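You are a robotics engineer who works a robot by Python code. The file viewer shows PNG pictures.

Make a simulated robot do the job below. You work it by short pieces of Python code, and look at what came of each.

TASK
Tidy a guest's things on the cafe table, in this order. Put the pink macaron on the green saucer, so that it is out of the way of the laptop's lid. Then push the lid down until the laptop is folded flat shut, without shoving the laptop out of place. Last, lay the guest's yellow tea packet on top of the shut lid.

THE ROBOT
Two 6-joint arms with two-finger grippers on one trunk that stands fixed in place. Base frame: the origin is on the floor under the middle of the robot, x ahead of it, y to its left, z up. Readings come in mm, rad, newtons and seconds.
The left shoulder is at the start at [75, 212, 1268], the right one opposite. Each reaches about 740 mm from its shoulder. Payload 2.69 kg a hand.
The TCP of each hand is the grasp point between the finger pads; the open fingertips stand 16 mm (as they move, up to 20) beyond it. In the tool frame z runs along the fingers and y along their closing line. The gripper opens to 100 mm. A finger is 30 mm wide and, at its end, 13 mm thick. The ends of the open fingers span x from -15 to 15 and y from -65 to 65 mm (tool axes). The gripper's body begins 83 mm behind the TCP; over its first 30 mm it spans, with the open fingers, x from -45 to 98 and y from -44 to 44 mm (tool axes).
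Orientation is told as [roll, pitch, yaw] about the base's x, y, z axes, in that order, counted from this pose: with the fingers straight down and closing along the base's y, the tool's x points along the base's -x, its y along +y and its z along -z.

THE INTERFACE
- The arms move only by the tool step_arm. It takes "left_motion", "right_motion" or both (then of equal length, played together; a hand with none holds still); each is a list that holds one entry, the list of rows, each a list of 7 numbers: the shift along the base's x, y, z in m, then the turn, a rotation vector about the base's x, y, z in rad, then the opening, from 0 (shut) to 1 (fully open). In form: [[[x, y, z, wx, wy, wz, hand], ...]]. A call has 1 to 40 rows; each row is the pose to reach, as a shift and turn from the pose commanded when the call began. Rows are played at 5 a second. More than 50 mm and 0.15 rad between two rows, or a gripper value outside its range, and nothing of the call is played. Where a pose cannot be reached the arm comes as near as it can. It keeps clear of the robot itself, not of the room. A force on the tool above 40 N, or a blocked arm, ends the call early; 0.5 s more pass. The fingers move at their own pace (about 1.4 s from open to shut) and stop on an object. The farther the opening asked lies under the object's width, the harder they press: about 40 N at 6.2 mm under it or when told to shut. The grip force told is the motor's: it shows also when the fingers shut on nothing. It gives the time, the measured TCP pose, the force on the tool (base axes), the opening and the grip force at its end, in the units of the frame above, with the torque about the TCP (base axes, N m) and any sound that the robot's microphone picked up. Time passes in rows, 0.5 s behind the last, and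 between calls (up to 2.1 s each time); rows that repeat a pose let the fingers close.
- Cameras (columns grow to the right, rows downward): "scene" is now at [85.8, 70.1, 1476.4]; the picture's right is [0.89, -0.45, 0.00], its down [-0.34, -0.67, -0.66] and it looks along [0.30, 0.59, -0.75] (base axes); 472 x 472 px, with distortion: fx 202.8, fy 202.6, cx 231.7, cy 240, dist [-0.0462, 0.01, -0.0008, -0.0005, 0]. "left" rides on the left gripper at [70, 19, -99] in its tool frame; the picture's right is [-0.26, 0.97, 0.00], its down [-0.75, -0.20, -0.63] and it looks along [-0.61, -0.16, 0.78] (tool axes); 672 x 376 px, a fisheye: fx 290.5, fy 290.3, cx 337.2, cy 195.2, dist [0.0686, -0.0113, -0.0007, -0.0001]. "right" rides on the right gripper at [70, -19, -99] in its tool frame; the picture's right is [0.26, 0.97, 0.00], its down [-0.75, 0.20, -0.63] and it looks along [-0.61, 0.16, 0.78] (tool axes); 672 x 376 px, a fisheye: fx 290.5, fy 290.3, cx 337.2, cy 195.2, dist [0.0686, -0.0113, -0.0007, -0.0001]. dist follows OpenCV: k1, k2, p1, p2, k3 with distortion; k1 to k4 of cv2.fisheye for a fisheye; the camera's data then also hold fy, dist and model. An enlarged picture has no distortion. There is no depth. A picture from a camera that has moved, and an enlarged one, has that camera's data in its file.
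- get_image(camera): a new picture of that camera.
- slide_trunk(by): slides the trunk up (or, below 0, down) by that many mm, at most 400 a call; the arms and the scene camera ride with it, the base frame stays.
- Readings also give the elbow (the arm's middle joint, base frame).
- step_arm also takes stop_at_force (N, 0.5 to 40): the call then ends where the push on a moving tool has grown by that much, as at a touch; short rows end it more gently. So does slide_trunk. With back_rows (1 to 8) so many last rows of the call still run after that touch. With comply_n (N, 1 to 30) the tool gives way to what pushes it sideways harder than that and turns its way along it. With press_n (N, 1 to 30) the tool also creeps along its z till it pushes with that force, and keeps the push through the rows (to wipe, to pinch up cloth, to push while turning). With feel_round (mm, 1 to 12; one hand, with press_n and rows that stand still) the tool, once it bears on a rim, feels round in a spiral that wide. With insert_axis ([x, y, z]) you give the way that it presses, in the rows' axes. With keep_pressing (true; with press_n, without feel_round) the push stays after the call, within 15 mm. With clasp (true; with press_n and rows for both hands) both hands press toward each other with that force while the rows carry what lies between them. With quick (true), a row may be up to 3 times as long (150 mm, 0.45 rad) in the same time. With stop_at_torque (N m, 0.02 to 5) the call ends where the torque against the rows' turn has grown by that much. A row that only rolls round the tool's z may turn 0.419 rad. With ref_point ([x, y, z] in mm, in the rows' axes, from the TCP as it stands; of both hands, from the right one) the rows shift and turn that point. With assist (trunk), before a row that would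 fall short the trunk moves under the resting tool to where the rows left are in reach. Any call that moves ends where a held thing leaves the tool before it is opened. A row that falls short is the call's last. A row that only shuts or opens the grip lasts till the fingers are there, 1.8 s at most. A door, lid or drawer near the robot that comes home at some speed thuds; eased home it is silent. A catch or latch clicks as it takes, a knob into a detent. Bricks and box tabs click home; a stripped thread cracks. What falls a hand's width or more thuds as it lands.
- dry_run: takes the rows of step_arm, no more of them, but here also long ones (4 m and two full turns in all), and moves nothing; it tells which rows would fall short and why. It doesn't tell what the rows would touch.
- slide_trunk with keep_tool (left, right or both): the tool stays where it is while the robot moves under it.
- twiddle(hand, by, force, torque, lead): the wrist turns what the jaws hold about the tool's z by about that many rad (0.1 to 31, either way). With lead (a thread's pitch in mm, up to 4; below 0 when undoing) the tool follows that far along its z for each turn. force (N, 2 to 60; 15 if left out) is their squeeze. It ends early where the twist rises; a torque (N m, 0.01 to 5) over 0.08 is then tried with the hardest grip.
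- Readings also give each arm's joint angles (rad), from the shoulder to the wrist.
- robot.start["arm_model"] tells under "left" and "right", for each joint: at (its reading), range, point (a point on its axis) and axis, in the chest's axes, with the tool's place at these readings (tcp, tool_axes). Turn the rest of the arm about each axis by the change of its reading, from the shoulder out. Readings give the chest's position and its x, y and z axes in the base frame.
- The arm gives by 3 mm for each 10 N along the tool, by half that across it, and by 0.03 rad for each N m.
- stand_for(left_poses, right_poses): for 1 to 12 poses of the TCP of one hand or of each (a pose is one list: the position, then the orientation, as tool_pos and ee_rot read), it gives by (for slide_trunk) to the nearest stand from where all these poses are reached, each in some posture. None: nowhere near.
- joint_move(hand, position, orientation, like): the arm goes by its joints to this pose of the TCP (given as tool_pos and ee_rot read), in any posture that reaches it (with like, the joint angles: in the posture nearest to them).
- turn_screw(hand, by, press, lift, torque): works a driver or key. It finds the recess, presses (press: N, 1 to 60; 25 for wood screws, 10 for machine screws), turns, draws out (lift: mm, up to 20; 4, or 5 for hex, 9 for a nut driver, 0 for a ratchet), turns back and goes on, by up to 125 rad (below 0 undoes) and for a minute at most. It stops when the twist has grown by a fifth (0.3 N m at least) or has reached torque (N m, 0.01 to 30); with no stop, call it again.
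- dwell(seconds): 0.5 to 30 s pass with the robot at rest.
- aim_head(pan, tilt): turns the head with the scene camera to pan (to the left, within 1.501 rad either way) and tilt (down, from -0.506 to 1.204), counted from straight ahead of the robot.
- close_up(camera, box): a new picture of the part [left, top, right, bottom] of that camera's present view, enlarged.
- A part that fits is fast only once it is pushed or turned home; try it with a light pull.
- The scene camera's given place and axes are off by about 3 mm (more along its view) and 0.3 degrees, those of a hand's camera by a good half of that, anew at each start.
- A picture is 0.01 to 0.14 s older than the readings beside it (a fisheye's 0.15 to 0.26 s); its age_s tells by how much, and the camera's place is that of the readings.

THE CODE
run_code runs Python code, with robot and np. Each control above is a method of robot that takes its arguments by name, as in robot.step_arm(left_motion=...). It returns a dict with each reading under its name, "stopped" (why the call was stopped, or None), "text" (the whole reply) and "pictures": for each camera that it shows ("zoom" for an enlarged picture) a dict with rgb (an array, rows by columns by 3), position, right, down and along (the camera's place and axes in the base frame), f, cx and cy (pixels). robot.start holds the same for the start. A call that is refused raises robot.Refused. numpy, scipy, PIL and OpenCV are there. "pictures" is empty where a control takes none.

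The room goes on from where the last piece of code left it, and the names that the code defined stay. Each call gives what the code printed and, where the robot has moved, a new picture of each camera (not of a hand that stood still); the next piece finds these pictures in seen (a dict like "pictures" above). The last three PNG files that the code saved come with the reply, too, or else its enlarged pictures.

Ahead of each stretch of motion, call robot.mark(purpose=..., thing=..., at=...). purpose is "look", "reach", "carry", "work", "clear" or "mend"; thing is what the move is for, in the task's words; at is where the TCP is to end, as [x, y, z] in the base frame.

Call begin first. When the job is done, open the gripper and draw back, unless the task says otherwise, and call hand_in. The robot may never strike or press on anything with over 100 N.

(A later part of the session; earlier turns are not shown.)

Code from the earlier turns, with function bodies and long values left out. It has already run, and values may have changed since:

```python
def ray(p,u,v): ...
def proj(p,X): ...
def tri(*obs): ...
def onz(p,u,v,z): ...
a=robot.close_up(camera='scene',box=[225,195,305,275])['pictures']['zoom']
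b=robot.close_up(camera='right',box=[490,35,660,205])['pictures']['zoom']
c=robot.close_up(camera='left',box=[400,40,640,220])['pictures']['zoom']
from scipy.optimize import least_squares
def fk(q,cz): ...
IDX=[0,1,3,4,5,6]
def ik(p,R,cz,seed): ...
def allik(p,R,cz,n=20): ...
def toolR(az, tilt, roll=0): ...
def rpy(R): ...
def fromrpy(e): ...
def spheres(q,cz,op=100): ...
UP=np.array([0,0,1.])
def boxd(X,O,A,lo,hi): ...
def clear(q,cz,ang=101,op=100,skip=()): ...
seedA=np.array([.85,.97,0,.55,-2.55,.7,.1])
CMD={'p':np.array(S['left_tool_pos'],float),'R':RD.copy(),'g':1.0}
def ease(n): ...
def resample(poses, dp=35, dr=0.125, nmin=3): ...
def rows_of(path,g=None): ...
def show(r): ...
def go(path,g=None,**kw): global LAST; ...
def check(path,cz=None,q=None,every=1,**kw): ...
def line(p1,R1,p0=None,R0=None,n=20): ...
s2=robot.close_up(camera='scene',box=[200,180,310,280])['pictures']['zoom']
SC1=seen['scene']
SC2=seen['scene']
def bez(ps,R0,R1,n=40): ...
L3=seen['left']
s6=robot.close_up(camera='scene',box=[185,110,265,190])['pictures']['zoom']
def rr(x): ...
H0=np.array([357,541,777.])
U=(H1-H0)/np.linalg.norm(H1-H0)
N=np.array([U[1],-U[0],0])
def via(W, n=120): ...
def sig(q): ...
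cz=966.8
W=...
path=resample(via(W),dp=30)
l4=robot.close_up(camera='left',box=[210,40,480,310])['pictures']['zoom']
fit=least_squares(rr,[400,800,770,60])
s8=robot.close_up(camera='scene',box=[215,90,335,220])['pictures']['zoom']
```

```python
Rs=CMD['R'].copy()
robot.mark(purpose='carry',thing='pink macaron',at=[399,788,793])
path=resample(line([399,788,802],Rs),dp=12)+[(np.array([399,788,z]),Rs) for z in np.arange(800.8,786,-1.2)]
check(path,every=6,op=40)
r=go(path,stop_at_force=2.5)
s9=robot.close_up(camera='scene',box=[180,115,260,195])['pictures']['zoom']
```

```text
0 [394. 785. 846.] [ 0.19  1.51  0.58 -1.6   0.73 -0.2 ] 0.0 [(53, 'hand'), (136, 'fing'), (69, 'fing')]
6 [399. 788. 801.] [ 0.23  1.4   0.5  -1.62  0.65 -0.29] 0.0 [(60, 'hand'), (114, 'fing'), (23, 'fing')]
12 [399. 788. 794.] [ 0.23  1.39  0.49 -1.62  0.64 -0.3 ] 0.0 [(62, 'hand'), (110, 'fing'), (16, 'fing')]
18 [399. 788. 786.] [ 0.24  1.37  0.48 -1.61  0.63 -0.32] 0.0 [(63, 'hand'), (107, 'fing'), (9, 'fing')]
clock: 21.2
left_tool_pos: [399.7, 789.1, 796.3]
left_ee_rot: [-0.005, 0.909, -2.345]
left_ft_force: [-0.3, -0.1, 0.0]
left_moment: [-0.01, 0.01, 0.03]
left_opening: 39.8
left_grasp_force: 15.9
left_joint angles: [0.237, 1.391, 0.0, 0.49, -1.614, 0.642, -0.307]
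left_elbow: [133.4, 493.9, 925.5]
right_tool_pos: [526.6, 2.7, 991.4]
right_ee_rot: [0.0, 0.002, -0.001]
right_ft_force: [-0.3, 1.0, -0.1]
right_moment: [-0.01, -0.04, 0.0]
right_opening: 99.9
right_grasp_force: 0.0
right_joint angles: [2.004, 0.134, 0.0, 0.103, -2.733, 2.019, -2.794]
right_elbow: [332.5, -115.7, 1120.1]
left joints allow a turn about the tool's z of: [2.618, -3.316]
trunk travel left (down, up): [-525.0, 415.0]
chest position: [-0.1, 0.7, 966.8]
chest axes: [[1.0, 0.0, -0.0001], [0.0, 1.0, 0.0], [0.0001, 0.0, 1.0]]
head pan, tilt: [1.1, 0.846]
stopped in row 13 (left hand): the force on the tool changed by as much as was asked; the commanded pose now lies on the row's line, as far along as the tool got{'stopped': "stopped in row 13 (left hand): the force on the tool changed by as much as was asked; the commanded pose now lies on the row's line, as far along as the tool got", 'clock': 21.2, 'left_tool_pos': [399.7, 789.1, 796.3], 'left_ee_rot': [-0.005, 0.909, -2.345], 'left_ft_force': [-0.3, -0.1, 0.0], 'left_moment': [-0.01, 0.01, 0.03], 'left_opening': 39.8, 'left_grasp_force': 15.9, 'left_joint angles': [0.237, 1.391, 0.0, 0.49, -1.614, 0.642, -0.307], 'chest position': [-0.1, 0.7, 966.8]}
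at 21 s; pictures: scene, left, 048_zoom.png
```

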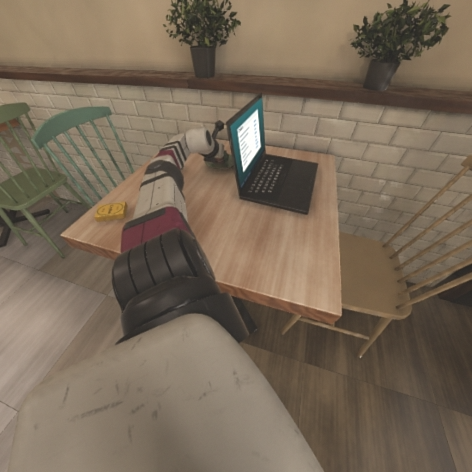

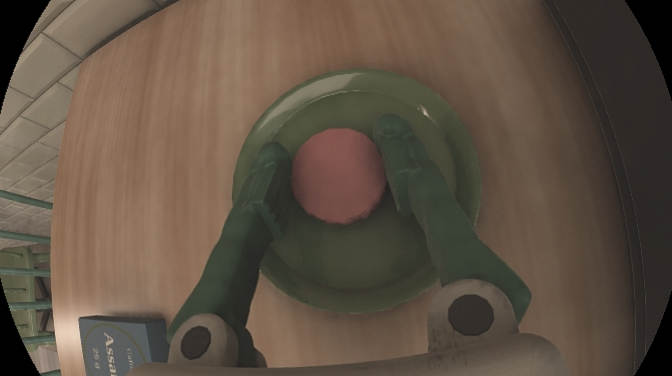

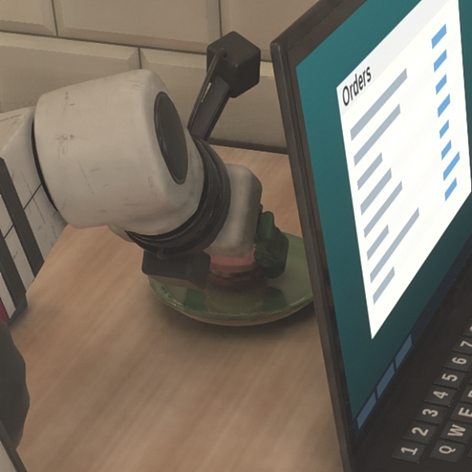

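```python
L5=seen['left']
print('floor ring',tri((l4,370,233),(L5,357,91)))
print('base',[onz(s8,u,v,777) for u,v in ((106,388),(349,443),(386,269),(199,237))])
print('base hi',[onz(s2,u,v,777) for u,v in ((162,331),(378,395),(428,185),(251,142))])
print('base hand',[onz(L3,u,v,777) for u,v in ((473,44),(159,121))])
print('lid top',tri((s8,60,123),(b,584,442),(c,368,313),(a,22,99)),tri((s8,186,14),(b,464,657),(c,537,529)))
print(H0,U,N)
```

```text
floor ring (array([452.9, 825.6, 759.8]), [1.9, 1.9])
base [array([355.9, 543.7, 777. ]), array([504.2, 380.6, 777. ]), array([746.6, 595.6, 777. ]), array([600.5, 758.3, 777. ])]
base hi [array([359. , 544.8, 777. ]), array([507.9, 380.7, 777. ]), array([747.4, 595.2, 777. ]), array([601.3, 759.6, 777. ])]
base hand [array([744.2, 592.9, 777. ]), array([603.4, 757. , 777. ])]
lid top (array([328.9, 572.9, 995.1]), [1.4, 0.7, 3.4, 3.4]) (array([575.4, 789.7, 993.3]), [2.6, 1.2, 2.3])
[357. 541. 777.] [0.75 0.66 0.  ] [ 0.66 -0.75  0.  ]
at 21 s; pictures: none, as the robot has not moved
```

```python
H0=np.array([357,544,779.]);H1=np.array([601,758,779.]);U=(H1-H0)/np.linalg.norm(H1-H0);N=np.array([U[1],-U[0],0]);LD=220;LW=324
KT=np.array([-12,12,18.])
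def lidpose(ang,u=160,r=195,off=6,az=None,tilt=None):
    an=np.radians(ang);D=N*np.cos(an)+UP*np.sin(an);Bk=-N*np.sin(an)+UP*np.cos(an)
    az=np.interp(ang,[0,50,101],[33,38,44]) if az is None else az
    tilt=np.interp(ang,[0,101],[38,42]) if tilt is None else tilt
    R=toolR(az,tilt)
    return H0+U*u+D*r+Bk*off-R@KT,R
pp,Rp=lidpose(110);print(pp)
W=[[*CMD['p'],46,52,0],[397,786,840,46,52,0],[399,778,900,46,51,0],[412,745,965,45,47,0],[*pp,44,42,0]]
pathA=resample(via(W),dp=25);qq=check(pathA,op=30)
arc=[lidpose(x) for x in np.linspace(110,0,23)]
for x,(p,R) in zip(np.linspace(110,0,23),arc):
    qq,er=ik(p,R,cz,qq);print(x,p.round(),qq[IDX],round(er,1),round(sig(qq)),clear(qq,cz,ang=min(x,101),op=0,skip=('fing',)))
```

```text
[419.01 710.34 981.59]
0 [399. 789. 800.] [ 0.24  1.4   0.49 -1.62  0.65 -0.3 ] 0.0 [(59, 'hand'), (111, 'fing'), (22, 'fing')]
1 [398. 788. 812.] [ 0.23  1.43  0.52 -1.62  0.67 -0.27] 0.0 [(57, 'hand'), (118, 'fing'), (35, 'fing')]
2 [397. 787. 833.] [ 0.21  1.47  0.55 -1.62  0.71 -0.23] 0.0 [(53, 'hand'), (128, 'fing'), (55, 'fing')]
3 [397. 784. 857.] [ 0.22  1.52  0.57 -1.62  0.76 -0.19] 0.0 [(47, 'hand'), (140, 'fing'), (79, 'fing')]
4 [398. 781. 881.] [ 0.26  1.56  0.58 -1.64  0.82 -0.17] 0.0 [(45, 'hand'), (151, 'fing'), (103, 'fing')]
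5 [399. 777. 905.] [ 0.32  1.6   0.58 -1.69  0.89 -0.16] 0.0 [(38, 'body'), (163, 'fing'), (127, 'fing')]
6 [403. 769. 928.] [ 0.41  1.62  0.58 -1.76  0.98 -0.14] 0.0 [(28, 'body'), (175, 'fing'), (145, 'sh')]
7 [407. 758. 949.] [ 0.53  1.63  0.59 -1.86  1.08 -0.12] 0.0 [(16, 'fing'), (185, 'fing'), (146, 'sh')]
8 [413. 743. 967.] [ 0.65  1.63  0.61 -1.96  1.19 -0.1 ] 0.0 [(11, 'fing'), (193, 'fing'), (148, 'sh')]
9 [416. 726. 977.] [ 0.72  1.63  0.65 -2.03  1.29 -0.07] 0.0 [(4, 'fing'), (196, 'fing'), (148, 'sh')]
10 [418. 714. 981.] [ 0.76  1.62  0.68 -2.07  1.36 -0.05] 0.0 [(-3, 'fing'), (196, 'fing'), (149, 'sh')]
11 [419. 710. 982.] [ 0.78  1.62  0.69 -2.08  1.38 -0.04] 0.0 [(-4, 'fing'), (196, 'fing'), (149, 'sh')]
110.0 [419. 710. 982.] [ 0.78  1.62  0.69 -2.08  1.38 -0.04] 0.0 45 [(26, 'body'), (246, 'body'), (149, 'sh')]
105.0 [430. 698. 987.] [ 0.83  1.59  0.73 -2.14  1.42  0.  ] 0.0 49 [(28, 'body'), (249, 'body'), (150, 'sh')]
100.0 [441. 686. 991.] [ 0.87  1.57  0.77 -2.2   1.46  0.04] 0.0 53 [(31, 'body'), (250, 'body'), (150, 'sh')]
95.0 [452. 673. 994.] [ 0.92  1.54  0.8  -2.24  1.49  0.06] 0.0 57 [(32, 'body'), (252, 'body'), (151, 'sh')]
90.0 [463. 661. 995.] [ 0.95  1.5   0.82 -2.28  1.52  0.08] 0.0 61 [(33, 'body'), (249, 'el'), (151, 'sh')]
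85.0 [474. 648. 995.] [ 0.98  1.47  0.85 -2.32  1.55  0.1 ] 0.0 65 [(33, 'body'), (243, 'el'), (152, 'sh')]
80.0 [486. 636. 994.] [ 1.    1.44  0.87 -2.35  1.57  0.12] 0.0 69 [(34, 'body'), (237, 'up'), (152, 'sh')]
75.0 [497. 623. 990.] [ 1.02  1.4   0.9  -2.38  1.58  0.14] 0.0 72 [(35, 'body'), (231, 'up'), (152, 'sh')]
70.0 [508. 611. 986.] [ 1.03  1.37  0.92 -2.41  1.6   0.16] 0.0 76 [(36, 'body'), (224, 'up'), (153, 'sh')]
65.0 [518. 599. 980.] [ 1.03  1.33  0.94 -2.43  1.6   0.18] 0.0 79 [(37, 'body'), (217, 'el'), (153, 'sh')]
60.0 [529. 588. 972.] [ 1.03  1.3   0.96 -2.45  1.61  0.2 ] 0.0 82 [(39, 'body'), (210, 'el'), (151, 'sh')]
55.0 [538. 577. 964.] [ 1.03  1.27  0.98 -2.46  1.61  0.22] 0.0 84 [(41, 'body'), (203, 'el'), (149, 'sh')]
50.0 [548. 567. 954.] [ 1.02  1.23  0.99 -2.48  1.6   0.24] 0.0 87 [(43, 'body'), (195, 'el'), (147, 'sh')]
45.0 [556. 557. 943.] [ 1.01  1.2   1.   -2.49  1.59  0.25] 0.0 89 [(45, 'body'), (187, 'el'), (145, 'sh')]
40.0 [564. 548. 930.] [ 0.99  1.17  1.02 -2.51  1.58  0.27] 0.0 90 [(47, 'body'), (179, 'el'), (143, 'sh')]
35.0 [571. 540. 917.] [ 0.98  1.14  1.03 -2.52  1.57  0.28] 0.0 92 [(49, 'body'), (171, 'el'), (140, 'sh')]
30.0 [578. 533. 903.] [ 0.96  1.11  1.03 -2.53  1.55  0.3 ] 0.0 93 [(52, 'body'), (161, 'el'), (136, 'up')]
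25.0 [584. 527. 888.] [ 0.94  1.09  1.04 -2.54  1.53  0.3 ] 0.0 94 [(54, 'body'), (149, 'body'), (128, 'up')]
20.0 [588. 522. 873.] [ 0.91  1.06  1.04 -2.55  1.5   0.31] 0.0 94 [(57, 'body'), (134, 'body'), (119, 'up')]
15.0 [592. 518. 857.] [ 0.89  1.04  1.04 -2.55  1.47  0.32] 0.0 95 [(59, 'body'), (118, 'body'), (110, 'up')]
10.0 [595. 515. 840.] [ 0.86  1.02  1.04 -2.56  1.44  0.32] 0.0 94 [(61, 'body'), (102, 'body'), (102, 'up')]
5.0 [597. 513. 824.] [ 0.83  1.    1.03 -2.56  1.41  0.31] 0.0 94 [(62, 'body'), (85, 'body'), (93, 'up')]
0.0 [598. 512. 807.] [ 0.81  0.98  1.02 -2.56  1.37  0.31] 0.0 93 [(62, 'body'), (68, 'body'), (85, 'up')]
at 21 s; pictures: none, as the robot has not moved
```

```python
pp,Rp=lidpose(116)
robot.mark(purpose='clear',thing='pink macaron',at=pp.tolist())
W=[[*CMD['p'],46,52,0],[397,787,840,46,52,0],[397,783,905,46,51,0],[402,760,955,45,47,0],[*pp,44,42,0]]
pathA=resample(via(W),dp=24);qq=check(pathA,op=10,every=2)
n=len(pathA)
g=np.r_[0.6,np.interp(np.arange(n),[0,2,7],[0.6,0.6,0.0])]
full=[(CMD['p'],CMD['R'])]+pathA
t=robot.dry_run(left_motion=[rows_of(full,g)])['text'];print(t)
if 'every row' in t:
    r=go(full,g)
    s10=robot.close_up(camera='scene',box=[185,70,305,190])['pictures']['zoom']
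```

```text
0 [399. 789. 800.] [ 0.25  1.4   0.49 -1.62  0.65 -0.3 ] 0.0 [(59, 'hand'), (111, 'fing'), (22, 'fing')]
2 [397. 787. 830.] [ 0.22  1.47  0.54 -1.62  0.71 -0.24] 0.0 [(54, 'hand'), (130, 'fing'), (53, 'fing')]
4 [397. 785. 876.] [ 0.28  1.55  0.55 -1.64  0.81 -0.21] 0.0 [(47, 'hand'), (158, 'fing'), (98, 'fing')]
6 [398. 779. 921.] [ 0.43  1.6   0.51 -1.75  0.95 -0.21] 0.0 [(39, 'body'), (184, 'fing'), (143, 'fing')]
8 [403. 755. 959.] [ 0.65  1.63  0.53 -1.94  1.17 -0.18] 0.0 [(22, 'fing'), (200, 'fing'), (148, 'sh')]
10 [406. 728. 972.] [ 0.71  1.64  0.62 -2.    1.31 -0.1 ] 0.0 [(13, 'fing'), (199, 'fing'), (148, 'sh')]
11 [407. 724. 973.] [ 0.71  1.64  0.64 -2.01  1.33 -0.09] 0.0 [(11, 'fing'), (199, 'fing'), (148, 'sh')]
every row is in reach
{'stopped': None, 'clock': 24.9, 'left_tool_pos': [403.7, 723.9, 973.2], 'left_ee_rot': [0.005, 0.731, -2.371], 'left_ft_force': [-0.3, -0.6, -0.4], 'left_moment': [0.0, -0.02, 0.02], 'left_opening': 0.0, 'left_grasp_force': 36.5, 'left_joint angles': [0.684, 1.651, 0.0, 0.648, -1.979, 1.326, -0.082], 'chest position': [0.0, 0.7, 966.8]}
at 25 s; pictures: scene, left, 052_zoom.png
```

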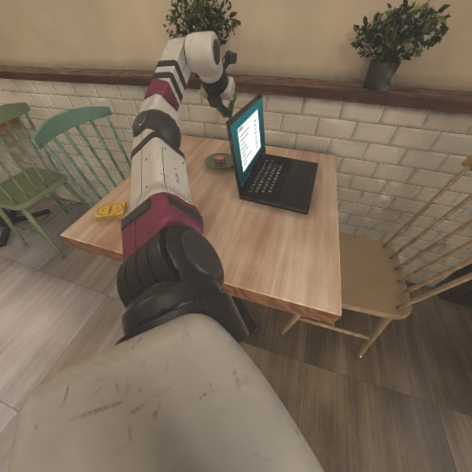

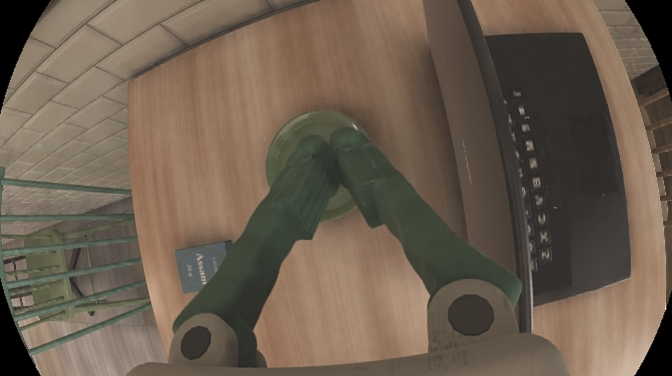

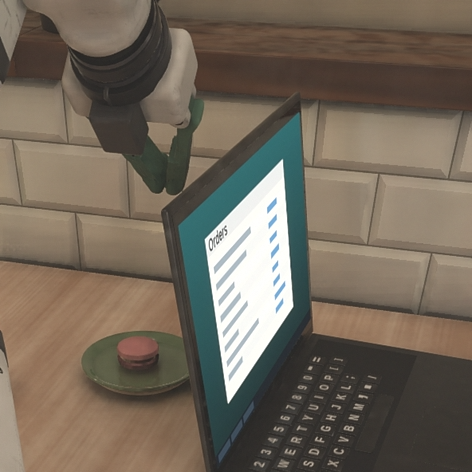

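```python
robot.mark(purpose='work',thing="laptop's lid",at=lidpose(0)[0].tolist())
path=resample([lidpose(x) for x in np.linspace(116,70,40)],dp=11)
r=go(path,0.0)
s11=robot.close_up(camera='scene',box=[215,90,335,220])['pictures']['zoom']
```

```text
{'stopped': None, 'clock': 29.0, 'left_tool_pos': [506.2, 610.1, 986.4], 'left_ee_rot': [0.008, 0.712, -2.43], 'left_ft_force': [-0.8, 0.4, 0.0], 'left_moment': [-0.01, -0.01, -0.06], 'left_opening': 0.0, 'left_grasp_force': 36.7, 'left_joint angles': [1.016, 1.374, 0.0, 0.934, -2.396, 1.599, 0.178], 'chest position': [-0.3, 1.0, 966.8]}
at 29 s; pictures: scene, left, 055_zoom.png
```

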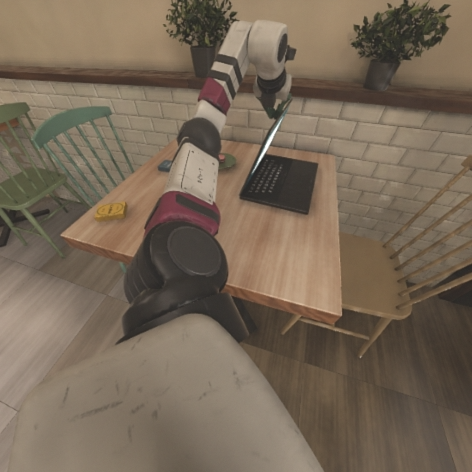

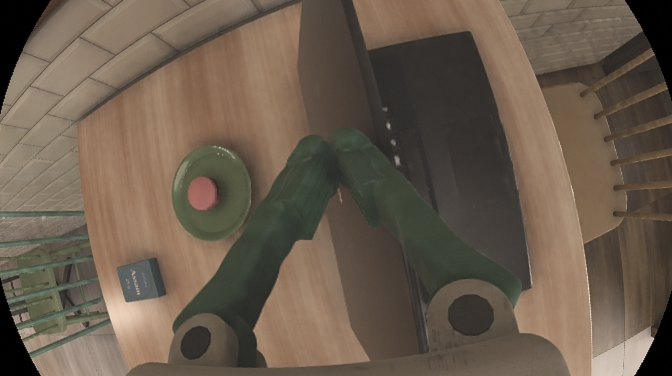

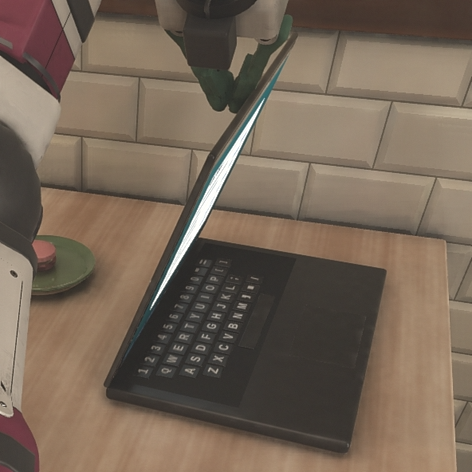

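```python
path=resample([lidpose(x) for x in np.linspace(70,5,50)],dp=13)
r=go(path,0.0)
if not r['stopped'] and np.linalg.norm(r['left_ft_force'])<6:
    path=[lidpose(x) for x in np.r_[4.2,3.4,2.7,2.1,np.arange(1.6,-2.6,-0.35)]]
    r=go(path,0.0,stop_at_force=6)
s12=robot.close_up(camera='scene',box=[225,140,325,230])['pictures']['zoom']
r5=robot.close_up(camera='right',box=[555,95,672,265])['pictures']['zoom']
```

```text
{'stopped': None, 'clock': 33.8, 'left_tool_pos': [595.3, 510.7, 824.1], 'left_ee_rot': [-0.003, 0.668, -2.558], 'left_ft_force': [-0.3, 0.3, 0.7], 'left_moment': [0.02, 0.01, 0.0], 'left_opening': 0.0, 'left_grasp_force': 36.4, 'left_joint angles': [0.831, 1.002, 0.0, 1.044, -2.562, 1.415, 0.323], 'chest position': [0.0, 0.8, 966.8]}
clock: 37.8
left_tool_pos: [596.7, 512.1, 802.3]
left_ee_rot: [0.002, 0.666, -2.561]
left_ft_force: [0.1, 0.8, 0.3]
left_moment: [0.03, 0.02, 0.01]
left_opening: 0.0
left_grasp_force: 35.7
left_joint angles: [0.792, 0.983, 0.0, 1.033, -2.557, 1.365, 0.321]
left_elbow: [262.5, 424.5, 895.1]
right_tool_pos: [526.5, 2.7, 991.7]
right_ee_rot: [0.0, 0.002, -0.001]
right_ft_force: [1.1, -0.5, 0.1]
right_moment: [-0.01, -0.02, 0.04]
right_opening: 99.9
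right_grasp_force: 0.1
right_joint angles: [2.002, 0.134, 0.0, 0.11, -2.733, 2.023, -2.793]
right_elbow: [332.7, -116.1, 1113.8]
left joints allow a turn about the tool's z of: [3.316, -2.618]
trunk travel left (down, up): [-525.0, 415.0]
chest position: [-0.2, 0.7, 966.8]
chest axes: [[1.0, 0.0, 0.0], [0.0, 1.0, -0.0001], [0.0, 0.0001, 1.0]]
head pan, tilt: [1.1, 0.846]
stopped in row 17 (left hand): the force on the tool changed by as much as was asked; the commanded pose now lies on the row's line, as far along as the tool got{'stopped': "stopped in row 17 (left hand): the force on the tool changed by as much as was asked; the commanded pose now lies on the row's line, as far along as the tool got", 'clock': 37.8, 'left_tool_pos': [596.7, 512.1, 802.3], 'left_ee_rot': [0.002, 0.666, -2.561], 'left_ft_force': [0.1, 0.8, 0.3], 'left_moment': [0.03, 0.02, 0.01], 'left_opening': 0.0, 'left_grasp_force': 35.7, 'left_joint angles': [0.792, 0.983, 0.0, 1.033, -2.557, 1.365, 0.321], 'chest position': [-0.2, 0.7, 966.8]}
at 38 s; pictures: scene, left, 059_zoom.png, 060_zoom.png
```

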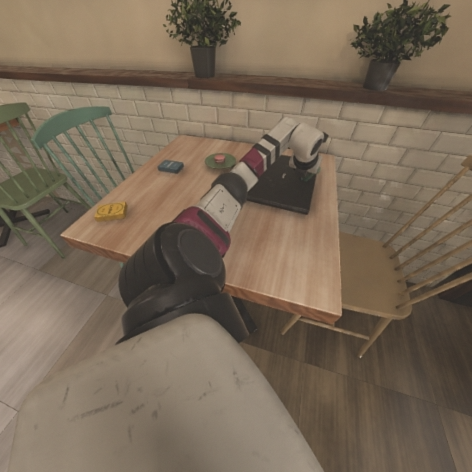

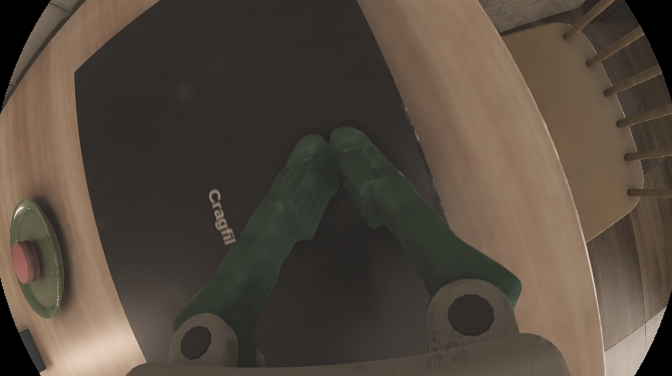

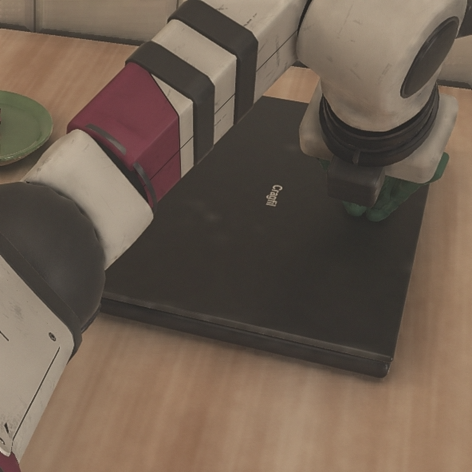

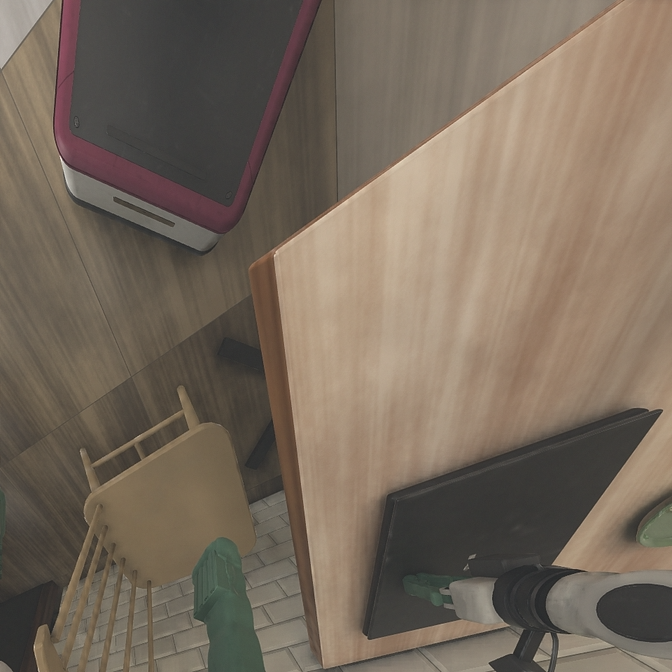

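```python
s13=robot.close_up(camera='scene',box=[240,165,320,245])['pictures']['zoom']
s14=robot.close_up(camera='scene',box=[72,172,152,252])['pictures']['zoom']
for cz_ in (966.8,1020,1070,1120):
    for az,tilt in ((165,0),(165,20),(165,30),(-15,0),(-15,20)):
        sol=allik(np.array([-28,659,784.]),toolR(az,tilt),cz_,14)
        print(cz_,az,tilt,[(q[IDX].round(2).tolist(),round(sig(q))) for q in sol if q[5]>0])
    for tilt in (0,20,30):
      for pt in ([552,570,807.],[515,535,807.]):
        q,er=ik(np.array(pt),toolR(38,tilt),cz_,seedA);print('   place',tilt,pt,q[IDX],round(er,1))
```

```text
966.8 165 0 []
966.8 165 20 []
966.8 165 30 []
966.8 -15 0 []
966.8 -15 20 []
   place 0 [552, 570, 807.0] [ 1.3   1.05  0.1  -2.73  1.52 -0.08] 43.5
   place 0 [515, 535, 807.0] [ 1.31  1.04  0.1  -2.74  1.65 -0.08] 8.1
   place 20 [552, 570, 807.0] [ 1.09  1.06  0.42 -2.58  1.46  0.02] 0.0
   place 20 [515, 535, 807.0] [ 0.78  1.14  0.98 -2.36  1.67  0.29] 0.0
   place 30 [552, 570, 807.0] [ 0.82  1.1   0.83 -2.45  1.43  0.21] 0.0
   place 30 [515, 535, 807.0] [ 0.61  1.19  1.21 -2.32  1.54  0.44] 0.0
1020 165 0 []
1020 165 20 []
1020 165 30 []
1020 -15 0 []
1020 -15 20 []
   place 0 [552, 570, 807.0] [ 1.19  1.01  0.09 -2.66  1.42 -0.08] 43.5
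   place 0 [515, 535, 807.0] [ 1.2   1.    0.09 -2.67  1.55 -0.07] 8.0
   place 20 [552, 570, 807.0] [ 1.    1.01  0.39 -2.54  1.35  0.02] 0.0
   place 20 [515, 535, 807.0] [ 0.68  1.08  0.97 -2.36  1.56  0.3 ] 0.0
   place 30 [552, 570, 807.0] [ 0.74  1.05  0.81 -2.45  1.31  0.22] 0.0
   place 30 [515, 535, 807.0] [ 0.52  1.12  1.2  -2.35  1.42  0.45] 0.0
1070 165 0 []
1070 165 20 []
1070 165 30 []
1070 -15 0 []
1070 -15 20 []
   place 0 [552, 570, 807.0] [ 1.1   0.97  0.08 -2.6   1.32 -0.08] 46.7
   place 0 [515, 535, 807.0] [ 1.1   0.96  0.08 -2.62  1.44 -0.07] 11.1
   place 20 [552, 570, 807.0] [ 0.99  0.96  0.22 -2.54  1.17 -0.04] 0.0
   place 20 [515, 535, 807.0] [ 0.61  1.02  0.92 -2.39  1.44  0.29] 0.0
   place 30 [552, 570, 807.0] [ 0.69  0.99  0.74 -2.46  1.18  0.2 ] 0.0
   place 30 [515, 535, 807.0] [ 0.46  1.05  1.15 -2.41  1.31  0.44] 0.0
1120 165 0 []
1120 165 20 [([-1.12, 1.48, 1.02, -1.2, 0.88, 1.87], 60)]
1120 165 30 []
1120 -15 0 []
1120 -15 20 [([-0.98, 1.15, 0.57, -0.44, 1.18, -2.18], 39)]
   place 0 [552, 570, 807.0] [ 1.01  0.92  0.07 -2.55  1.2  -0.09] 53.0
   place 0 [515, 535, 807.0] [ 1.01  0.91  0.07 -2.56  1.32 -0.07] 17.4
   place 20 [552, 570, 807.0] [ 0.98  0.9   0.06 -2.51  0.98 -0.1 ] 6.5
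   place 20 [515, 535, 807.0] [ 0.58  0.95  0.83 -2.42  1.31  0.26] 0.0
   place 30 [552, 570, 807.0] [ 0.68  0.92  0.59 -2.48  1.02  0.15] 0.0
   place 30 [515, 535, 807.0] [ 0.43  0.96  1.07 -2.46  1.19  0.41] 0.0
at 38 s; pictures: 062_zoom.png, 063_zoom.png
```

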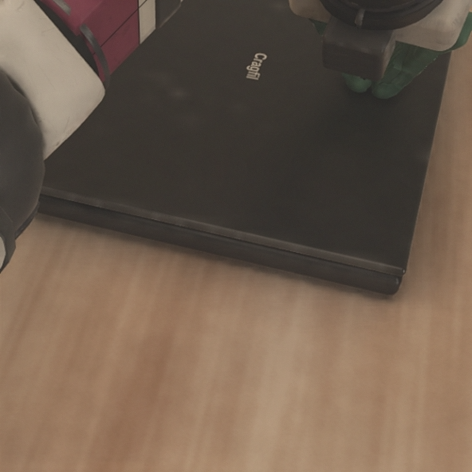

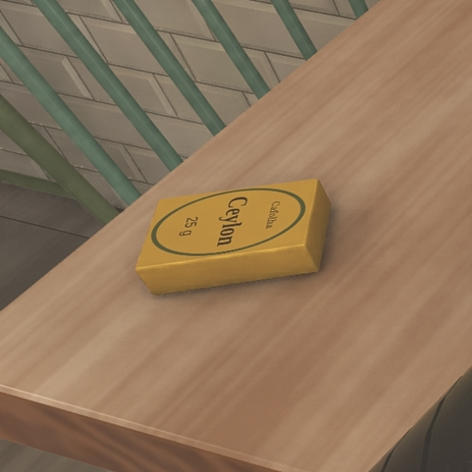

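```python
for cz_ in (1100,1130,1160,1190,1220):
    print('cz',cz_)
    for az,tilt,sd in ((165,0,1.9),(165,10,1.9),(165,20,1.9),(165,30,1.9),(165,40,1.9),(-15,0,-1.5),(-15,15,-2),(-15,25,-2),(75,0,0),(75,25,0)):
        q,er=ik(np.array([-28,659,784.]),toolR(az,tilt),cz_,[-.9,1.2,0,.8,-1.,1.,sd])
        if er<1: print('  ',az,tilt,q[IDX],round(sig(q)))
    for tilt in (20,25,30,40):
      for pt in ([550,568,807.],[525,545,807.]):
        q,er=ik(np.array(pt),toolR(40,tilt),cz_,seedA)
        if er<1: print('     place',tilt,pt,q[IDX],round(sig(q)))
```

```text
cz 1100
   165 30 [-1.12  1.57  1.08 -1.37  0.98  2.08] 53
   165 40 [-0.91  1.51  1.08 -1.71  1.23  2.24] 68
   -15 25 [-0.98  1.15  0.5  -0.36  1.3  -2.24] 31
     place 20 [550, 568, 807.0] [ 1.02  0.92  0.07 -2.55  1.04 -0.05] 0
     place 20 [525, 545, 807.0] [ 0.66  0.96  0.74 -2.45  1.33  0.24] 71
     place 25 [550, 568, 807.0] [ 0.78  0.94  0.51 -2.5   1.14  0.14] 47
     place 25 [525, 545, 807.0] [ 0.58  0.97  0.89 -2.45  1.28  0.33] 83
     place 30 [550, 568, 807.0] [ 0.66  0.94  0.7  -2.5   1.11  0.24] 64
     place 30 [525, 545, 807.0] [ 0.5   0.98  1.01 -2.47  1.22  0.4 ] 91
     place 40 [550, 568, 807.0] [ 0.51  0.95  0.94 -2.56  1.01  0.41] 79
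     place 40 [525, 545, 807.0] [ 0.38  0.98  1.2  -2.57  1.1   0.56] 96
cz 1130
   165 0 [-1.13  1.31  0.9  -0.72  0.86  1.35] 59
   165 10 [-1.13  1.39  0.96 -0.97  0.83  1.61] 62
   165 20 [-1.06  1.43  1.   -1.27  0.91  1.88] 66
   165 30 [-0.92  1.44  1.01 -1.59  1.08  2.09] 73
   165 40 [-0.75  1.39  1.01 -1.88  1.29  2.22] 81
   -15 0 [-1.13  1.31  0.89 -0.72  0.86 -1.79] 59
   -15 15 [-1.01  1.18  0.66 -0.51  1.08 -2.1 ] 47
   -15 25 [-0.73  1.08  0.19 -0.54  1.43 -2.3 ] 9
   75 0 [-1.13  1.31  0.89 -0.72  0.86 -0.22] 59
     place 20 [525, 545, 807.0] [ 0.66  0.92  0.66 -2.47  1.24  0.21] 62
     place 25 [550, 568, 807.0] [ 0.8   0.89  0.35 -2.5   1.01  0.08] 30
     place 25 [525, 545, 807.0] [ 0.57  0.93  0.82 -2.47  1.2   0.3 ] 75
     place 30 [550, 568, 807.0] [ 0.67  0.9   0.59 -2.51  1.01  0.2 ] 53
     place 30 [525, 545, 807.0] [ 0.49  0.93  0.94 -2.5   1.14  0.38] 84
     place 40 [550, 568, 807.0] [ 0.51  0.9   0.85 -2.59  0.92  0.38] 70
     place 40 [525, 545, 807.0] [ 0.37  0.93  1.13 -2.61  1.03  0.54] 89
cz 1160
   165 0 [-0.97  1.22  0.78 -0.88  0.91  1.36] 64
   165 10 [-0.96  1.29  0.86 -1.15  0.89  1.63] 71
   165 20 [-0.89  1.33  0.91 -1.44  0.97  1.89] 76
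   165 30 [-0.77  1.33  0.93 -1.74  1.12  2.07] 80
   165 40 [-0.63  1.29  0.92 -2.02  1.31  2.18] 83
   -15 0 [-0.97  1.22  0.78 -0.88  0.91 -1.78] 64
   -15 15 [-0.84  1.11  0.49 -0.64  1.13 -2.13] 38
   75 0 [-0.97  1.22  0.78 -0.88  0.91 -0.21] 64
     place 20 [525, 545, 807.0] [ 0.67  0.88  0.53 -2.48  1.13  0.16] 49
     place 25 [525, 545, 807.0] [ 0.57  0.88  0.71 -2.49  1.1   0.26] 65
     place 30 [550, 568, 807.0] [ 0.71  0.86  0.42 -2.51  0.88  0.13] 35
     place 30 [525, 545, 807.0] [ 0.49  0.88  0.85 -2.52  1.05  0.35] 74
     place 40 [550, 568, 807.0] [ 0.52  0.85  0.73 -2.6   0.81  0.34] 58
     place 40 [525, 545, 807.0] [ 0.37  0.87  1.04 -2.64  0.94  0.51] 81
cz 1190
   165 0 [-0.82  1.14  0.64 -1.    0.94  1.33] 59
   165 10 [-0.82  1.2   0.74 -1.28  0.92  1.6 ] 69
   165 20 [-0.75  1.23  0.8  -1.57  0.99  1.85] 74
   165 30 [-0.65  1.23  0.82 -1.86  1.13  2.03] 77
   165 40 [-0.51  1.19  0.81 -2.14  1.29  2.13] 77
   -15 0 [-0.82  1.14  0.64 -1.01  0.94 -1.81] 59
   -15 15 [-0.59  1.04  0.14 -0.78  1.25 -2.26] 11
   75 0 [-0.82  1.14  0.64 -1.01  0.94 -0.24] 59
   75 25 [-1.12  1.09  1.15 -1.01  0.18 -0.07] 31
     place 20 [525, 545, 807.0] [ 0.73  0.83  0.31 -2.48  0.98  0.07] 26
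     place 25 [525, 545, 807.0] [ 0.6   0.83  0.57 -2.5   0.98  0.2 ] 50
     place 30 [525, 545, 807.0] [ 0.51  0.83  0.72 -2.54  0.94  0.3 ] 62
     place 40 [550, 568, 807.0] [ 0.56  0.8   0.55 -2.59  0.67  0.26] 41
     place 40 [525, 545, 807.0] [ 0.38  0.82  0.92 -2.67  0.83  0.48] 70
cz 1220
   165 0 [-0.66  1.07  0.46 -1.09  0.97  1.25] 45
   165 10 [-0.67  1.12  0.59 -1.37  0.94  1.54] 59
   165 20 [-0.62  1.15  0.66 -1.67  1.    1.79] 65
   165 30 [-0.52  1.14  0.69 -1.96  1.11  1.97] 67
   165 40 [-0.4   1.11  0.66 -2.24  1.25  2.07] 64
   -15 0 [-0.66  1.07  0.45 -1.09  0.98 -1.9 ] 45
   75 0 [-0.66  1.07  0.45 -1.09  0.98 -0.33] 45
   75 25 [-0.99  1.    1.02 -1.09  0.22 -0.11] 34
     place 25 [525, 545, 807.0] [ 0.67  0.78  0.31 -2.48  0.81  0.08] 24
     place 30 [525, 545, 807.0] [ 0.55  0.78  0.54 -2.53  0.81  0.22] 44
     place 40 [550, 568, 807.0] [ 0.71  0.74  0.12 -2.41  0.4  -0.04] 4
     place 40 [525, 545, 807.0] [ 0.41  0.77  0.77 -2.68  0.71  0.43] 57
at 38 s; pictures: none, as the robot has not moved
```

```python
print('teal chair',tri((SC1,80,198),(SC2,37,134)),tri((SC1,131,165),(SC2,109,108)))
robot.mark(purpose='clear',thing="laptop's lid",at=[597,512,987])
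r=robot.slide_trunk(by=185);LAST=r;show(r)
CMD['p']=np.array(r['left_tool_pos'],float);CMD['R']=fromrpy(r['left_ee_rot']);cz=r['chest position'][2]
s15=robot.close_up(camera='scene',box=[80,205,160,285])['pictures']['zoom']
s16=robot.close_up(camera='scene',box=[225,170,315,260])['pictures']['zoom']
```

```text
teal chair (array([-212.8, 1111.2,  889.5]), [0.7, 0.7]) (array([  61.7, 1336.3,  884.6]), [0.6, 0.6])
{'stopped': None, 'clock': 40.4, 'left_tool_pos': [598.2, 510.3, 984.4], 'left_ee_rot': [0.002, 0.666, -2.561], 'left_ft_force': [-0.3, -0.5, -0.1], 'left_moment': [-0.02, -0.01, 0.0], 'left_opening': 0.0, 'left_grasp_force': 36.7, 'left_joint angles': [0.792, 0.981, 0.0, 1.031, -2.559, 1.363, 0.321], 'chest position': [1.2, 0.6, 1151.1]}
at 40 s; pictures: scene, right, left, 065_zoom.png, 066_zoom.png
```

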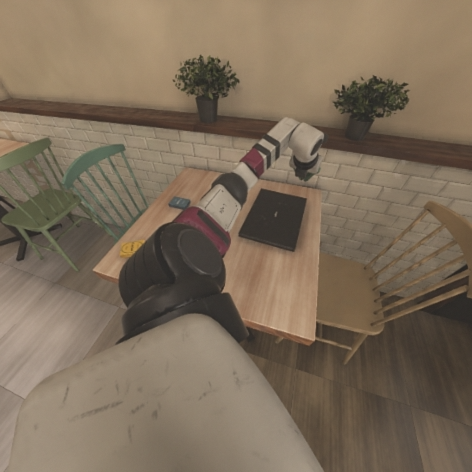

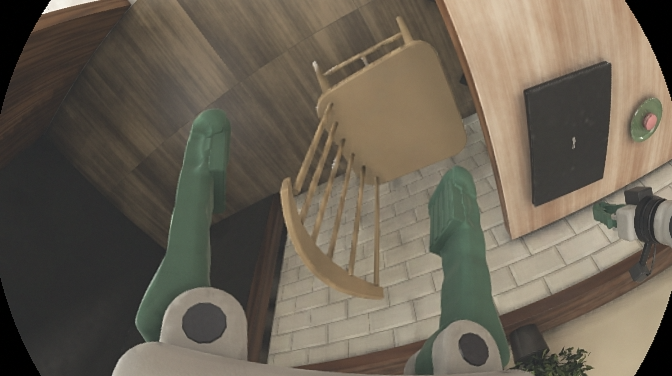

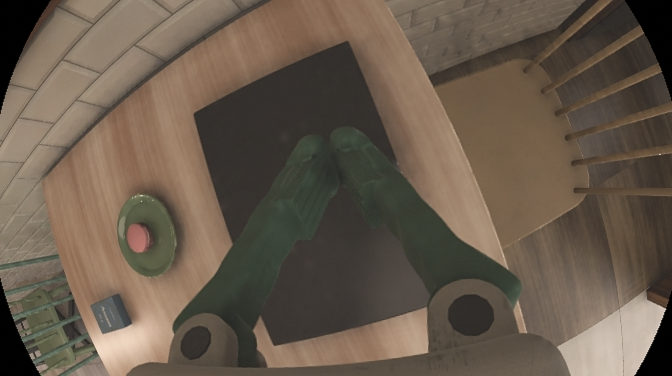

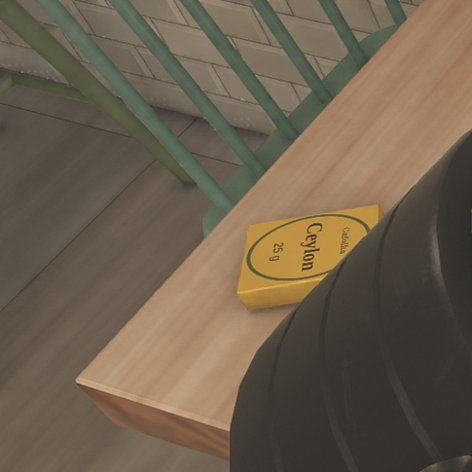

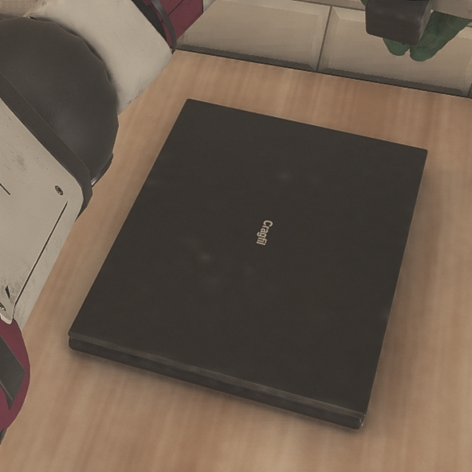

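```python
L6=seen['left']
print('lid',[onz(s16,u,v,783) for u,v in ((70,332),(366,413),(427,149),(187,98))],[onz(L6,u,v,783) for u,v in ((348,42),(194,112),(274,345))])
print('yellow',tri((s14,135,268),(s15,236,292)),tri((s14,159,199),(s15,248,225)),tri((s14,318,179),(s15,378,205)))
Ry=toolR(165,30);py=np.array([-12,655,850.])
W=[[*CMD['p'],33,38,0],[440,630,965,62,35,0],[240,700,925,105,32,0],[70,680,885,150,30,0],[*py,165,30,0]]
dense=via(W);dense[0]=(CMD['p'],CMD['R'])
path=resample(dense,dp=42,dr=0.135);print(len(path));check(path,ang=0,every=2)
n=len(path);g=np.interp(np.arange(n),[2,16],[0,0.85])
print(robot.dry_run(left_motion=[rows_of(path,g)])['text'])
```

```text
lid [array([358.1, 544.6, 783. ]), array([507.1, 380.2, 783. ]), array([751.3, 598. , 783. ]), array([601.9, 763.1, 783. ])] [array([748.6, 592.8, 783. ]), array([606.1, 759.4, 783. ]), array([360.8, 544.8, 783. ])]
yellow (array([-77.7, 650.9, 777.4]), [0.3, 0.3]) (array([-63.3, 706.2, 778. ]), [0.1, 0.1]) (array([ 17.6, 684.9, 778. ]), [0.1, 0.1])
25
0 [596. 513. 984.] [ 0.79  0.98  1.03 -2.56  1.36  0.33] 0.0 [(182, 'fing'), (188, 'fing'), (206, 'fing')]
2 [577. 531. 983.] [ 0.74  1.03  1.06 -2.53  1.38  0.37] 0.0 [(180, 'fing'), (186, 'fing'), (204, 'fing')]
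4 [537. 566. 978.] [ 0.63  1.13  1.12 -2.47  1.39  0.49] 0.0 [(176, 'fing'), (182, 'fing'), (200, 'fing')]
6 [475. 611. 970.] [ 0.46  1.28  1.17 -2.37  1.39  0.68] 0.0 [(168, 'fing'), (174, 'fing'), (192, 'fing')]
8 [402. 649. 959.] [ 0.23  1.44  1.21 -2.24  1.36  0.93] 0.0 [(156, 'fing'), (162, 'fing'), (180, 'fing')]
10 [330. 681. 945.] [-0.03  1.57  1.19 -2.09  1.29  1.17] 0.0 [(162, 'fing'), (168, 'fing'), (166, 'fing')]
12 [262. 699. 930.] [-0.3   1.68  1.16 -1.92  1.21  1.4 ] 0.0 [(193, 'fing'), (197, 'fing'), (151, 'fing')]
14 [201. 699. 917.] [-0.62  1.79  1.16 -1.68  1.1   1.63] 0.0 [(228, 'fing'), (231, 'fing'), (138, 'fing')]
16 [148. 693. 905.] [-0.98  1.91  1.13 -1.36  0.97  1.78] 1.7 [(248, 'body'), (253, 'body'), (126, 'fing')]
18 [ 91. 684. 891.] [-1.15  1.89  1.1  -1.19  0.95  1.89] 4.2 [(271, 'hand'), (275, 'hand'), (110, 'fing')]
20 [ 34. 671. 871.] [-1.15  1.76  1.09 -1.24  0.99  2.01] 4.4 [(295, 'hand'), (299, 'hand'), (90, 'fing')]
22 [ -1. 659. 856.] [-1.15  1.67  1.1  -1.29  1.    2.08] 4.5 [(311, 'hand'), (314, 'hand'), (74, 'fing')]
24 [-12. 655. 850.] [-1.15  1.64  1.1  -1.3   1.    2.1 ] 4.4 [(317, 'hand'), (320, 'hand'), (68, 'fing')]
left hand would fall short: row 17, 18, 19, 20, 21, 22, 23, 24, 25 (row 17: the arm can't take that pose from this posture; short by 19.0 mm and 0.087 rad; the last pose is in reach with the trunk moved by 50.0 mm; with assist the robot looks for a place from which the rows are in reach)
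at 40 s; pictures: scene
```

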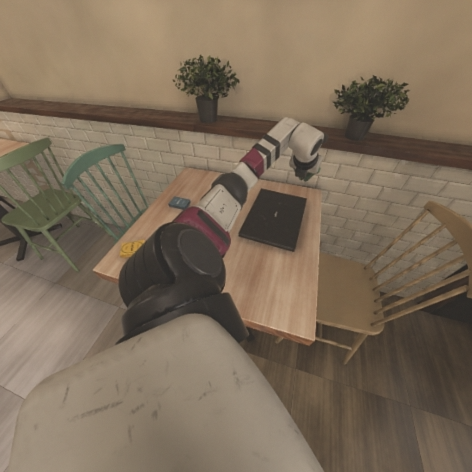

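```python
py=np.array([-10,663,822.])
W=[[*CMD['p'],33,38,0],[440,610,925,62,35,0],[240,660,862,105,32,0],[70,668,830,150,30,0],[*py,165,30,0]]
dense=via(W);dense[0]=(CMD['p'],CMD['R'])
path=resample(dense,dp=42,dr=0.135);print(len(path));check(path,ang=0,every=2)
n=len(path);g=np.interp(np.arange(n),[2,16],[0,0.85])
t=robot.dry_run(left_motion=[rows_of(path,g)])['text'];print(t)
if 'every row' in t:
    robot.mark(purpose='reach',thing='yellow tea packet',at=[-28,667,785])
    r=go(path,g)
    l7=robot.close_up(camera='left',box=[210,40,480,310])['pictures']['zoom']
```

```text
25
0 [596. 512. 983.] [ 0.79  0.98  1.03 -2.56  1.36  0.33] 0.0 [(181, 'fing'), (187, 'fing'), (205, 'fing')]
2 [577. 528. 976.] [ 0.72  1.02  1.08 -2.54  1.37  0.39] 0.0 [(173, 'fing'), (179, 'fing'), (197, 'fing')]
4 [537. 558. 960.] [ 0.6   1.11  1.15 -2.49  1.37  0.52] 0.0 [(158, 'fing'), (164, 'fing'), (182, 'fing')]
6 [475. 595. 937.] [ 0.4   1.22  1.24 -2.42  1.37  0.75] 0.0 [(135, 'fing'), (141, 'fing'), (159, 'fing')]
8 [403. 623. 912.] [ 0.17  1.34  1.32 -2.34  1.36  1.04] 0.0 [(110, 'fing'), (116, 'fing'), (134, 'fing')]
10 [332. 644. 888.] [-0.05  1.43  1.35 -2.26  1.32  1.33] 0.0 [(99, 'fing'), (104, 'fing'), (110, 'fing')]
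12 [265. 657. 868.] [-0.25  1.5   1.34 -2.16  1.28  1.58] 0.0 [(128, 'fing'), (132, 'fing'), (90, 'fing')]
14 [205. 663. 854.] [-0.42  1.55  1.31 -2.04  1.25  1.79] 0.0 [(168, 'body'), (173, 'body'), (75, 'fing')]
16 [152. 666. 843.] [-0.55  1.56  1.25 -1.92  1.23  1.94] 0.0 [(194, 'body'), (198, 'body'), (64, 'fing')]
18 [ 96. 668. 834.] [-0.68  1.55  1.16 -1.78  1.2   2.04] 0.0 [(229, 'hand'), (233, 'hand'), (55, 'fing')]
20 [ 41. 667. 827.] [-0.81  1.53  1.08 -1.65  1.15  2.09] 0.0 [(267, 'hand'), (270, 'hand'), (48, 'fing')]
22 [  3. 664. 823.] [-0.9   1.51  1.04 -1.56  1.11  2.1 ] 0.0 [(296, 'hand'), (299, 'hand'), (44, 'fing')]
24 [-10. 663. 822.] [-0.93  1.5   1.02 -1.53  1.1   2.1 ] 0.0 [(306, 'hand'), (309, 'hand'), (43, 'fing')]
every row is in reach
{'stopped': None, 'clock': 45.9, 'left_tool_pos': [-9.9, 664.9, 824.8], 'left_ee_rot': [0.001, 0.519, -0.266], 'left_ft_force': [0.3, 0.2, -0.5], 'left_moment': [-0.02, 0.04, 0.0], 'left_opening': 85.1, 'left_grasp_force': 0.1, 'left_joint angles': [-0.955, 1.51, 0.0, 1.025, -1.503, 1.082, 2.089], 'chest position': [0.7, 0.3, 1151.2]}
at 46 s; pictures: scene, left, 072_zoom.png
```

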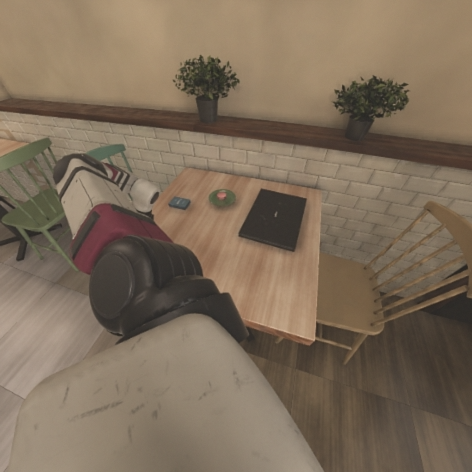

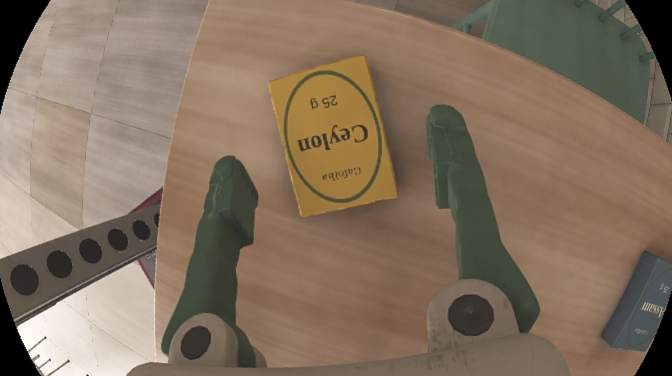

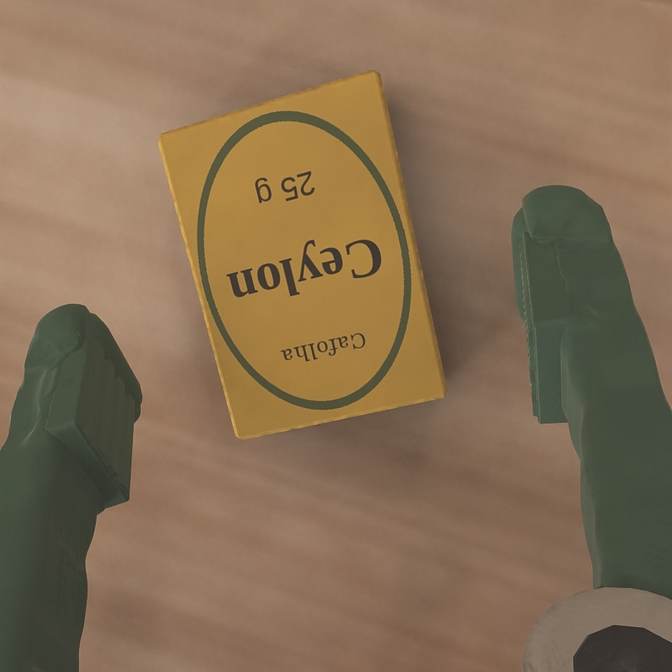

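```python
cs=[(159,135),(379,69),(445,397),(237,439)];ss=[(135,268),(159,199),(318,179),(306,246)]
for cc,s_ in zip(cs,ss): print(tri((l7,*cc),(s14,*s_)))
C=np.array([onz(l7,*cc,780) for cc in cs]);print(C,C.mean(0),[np.linalg.norm(C[i]-C[i-1]) for i in range(4)])
dd=(C[0]+C[1]-C[2]-C[3]);print(np.degrees(np.arctan2(dd[1],dd[0])))
X=tri((l7,*cs[3]),(s14,*ss[3]))[0]
for h in (16,18,20,22): print(h,proj(s14,X-[0,0,h]))
```

```text
(array([-78.3, 647.5, 780.1]), [1.3, 1.3])
(array([-63.8, 704.1, 779.5]), [1.0, 1.0])
(array([ 16.9, 682.2, 779.5]), [0.8, 0.8])
(array([  2.5, 625.7, 779.2]), [1.6, 1.6])
[[-79.6 647.4 780. ]
 [-64.8 704.  780. ]
 [ 16.  682.  780. ]
 [  0.8 625.7 780. ]] [-31.9  664.78 780.  ] [np.float64(83.27694759055471), np.float64(58.502991376509996), np.float64(83.74150703205669), np.float64(58.315778310848216)]
164.83213521289082
16 [[315.12 269.91]]
18 [[316.61 272.68]]
20 [[318.08 275.44]]
22 [[319.55 278.18]]
at 46 s; pictures: none, as the robot has not moved
```

```python
gy=np.array([-29,663.5,783.]);Ry=toolR(165,30)
robot.mark(purpose='reach',thing='yellow tea packet',at=gy.tolist())
path=resample(bez([CMD['p'],gy+[3,0,22],gy],CMD['R'],Ry),dp=10)
r=go(path,np.linspace(0.85,0.76,len(path)))
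if not r['stopped'] and np.linalg.norm(r['left_ft_force'])<3:
    r=go([(CMD['p'],CMD['R'])],0.535)
```

```text
{'stopped': None, 'clock': 47.8, 'left_tool_pos': [-29.4, 664.7, 786.1], 'left_ee_rot': [-0.002, 0.517, -0.263], 'left_ft_force': [-0.3, 0.0, -1.0], 'left_moment': [-0.02, 0.0, -0.04], 'left_opening': 75.4, 'left_grasp_force': 0.0, 'left_joint angles': [-0.799, 1.353, 0.0, 0.911, -1.682, 1.114, 2.037], 'chest position': [0.7, 0.5, 1151.2]}
{'stopped': None, 'clock': 49.1, 'left_tool_pos': [-29.4, 664.9, 786.0], 'left_ee_rot': [0.003, 0.517, -0.259], 'left_ft_force': [-1.1, 0.4, 0.8], 'left_moment': [-0.03, 0.03, 0.0], 'left_opening': 58.7, 'left_grasp_force': 23.0, 'left_joint angles': [-0.805, 1.353, 0.0, 0.916, -1.684, 1.107, 2.047], 'chest position': [0.7, 0.3, 1151.2]}
at 49 s; pictures: scene, left
```

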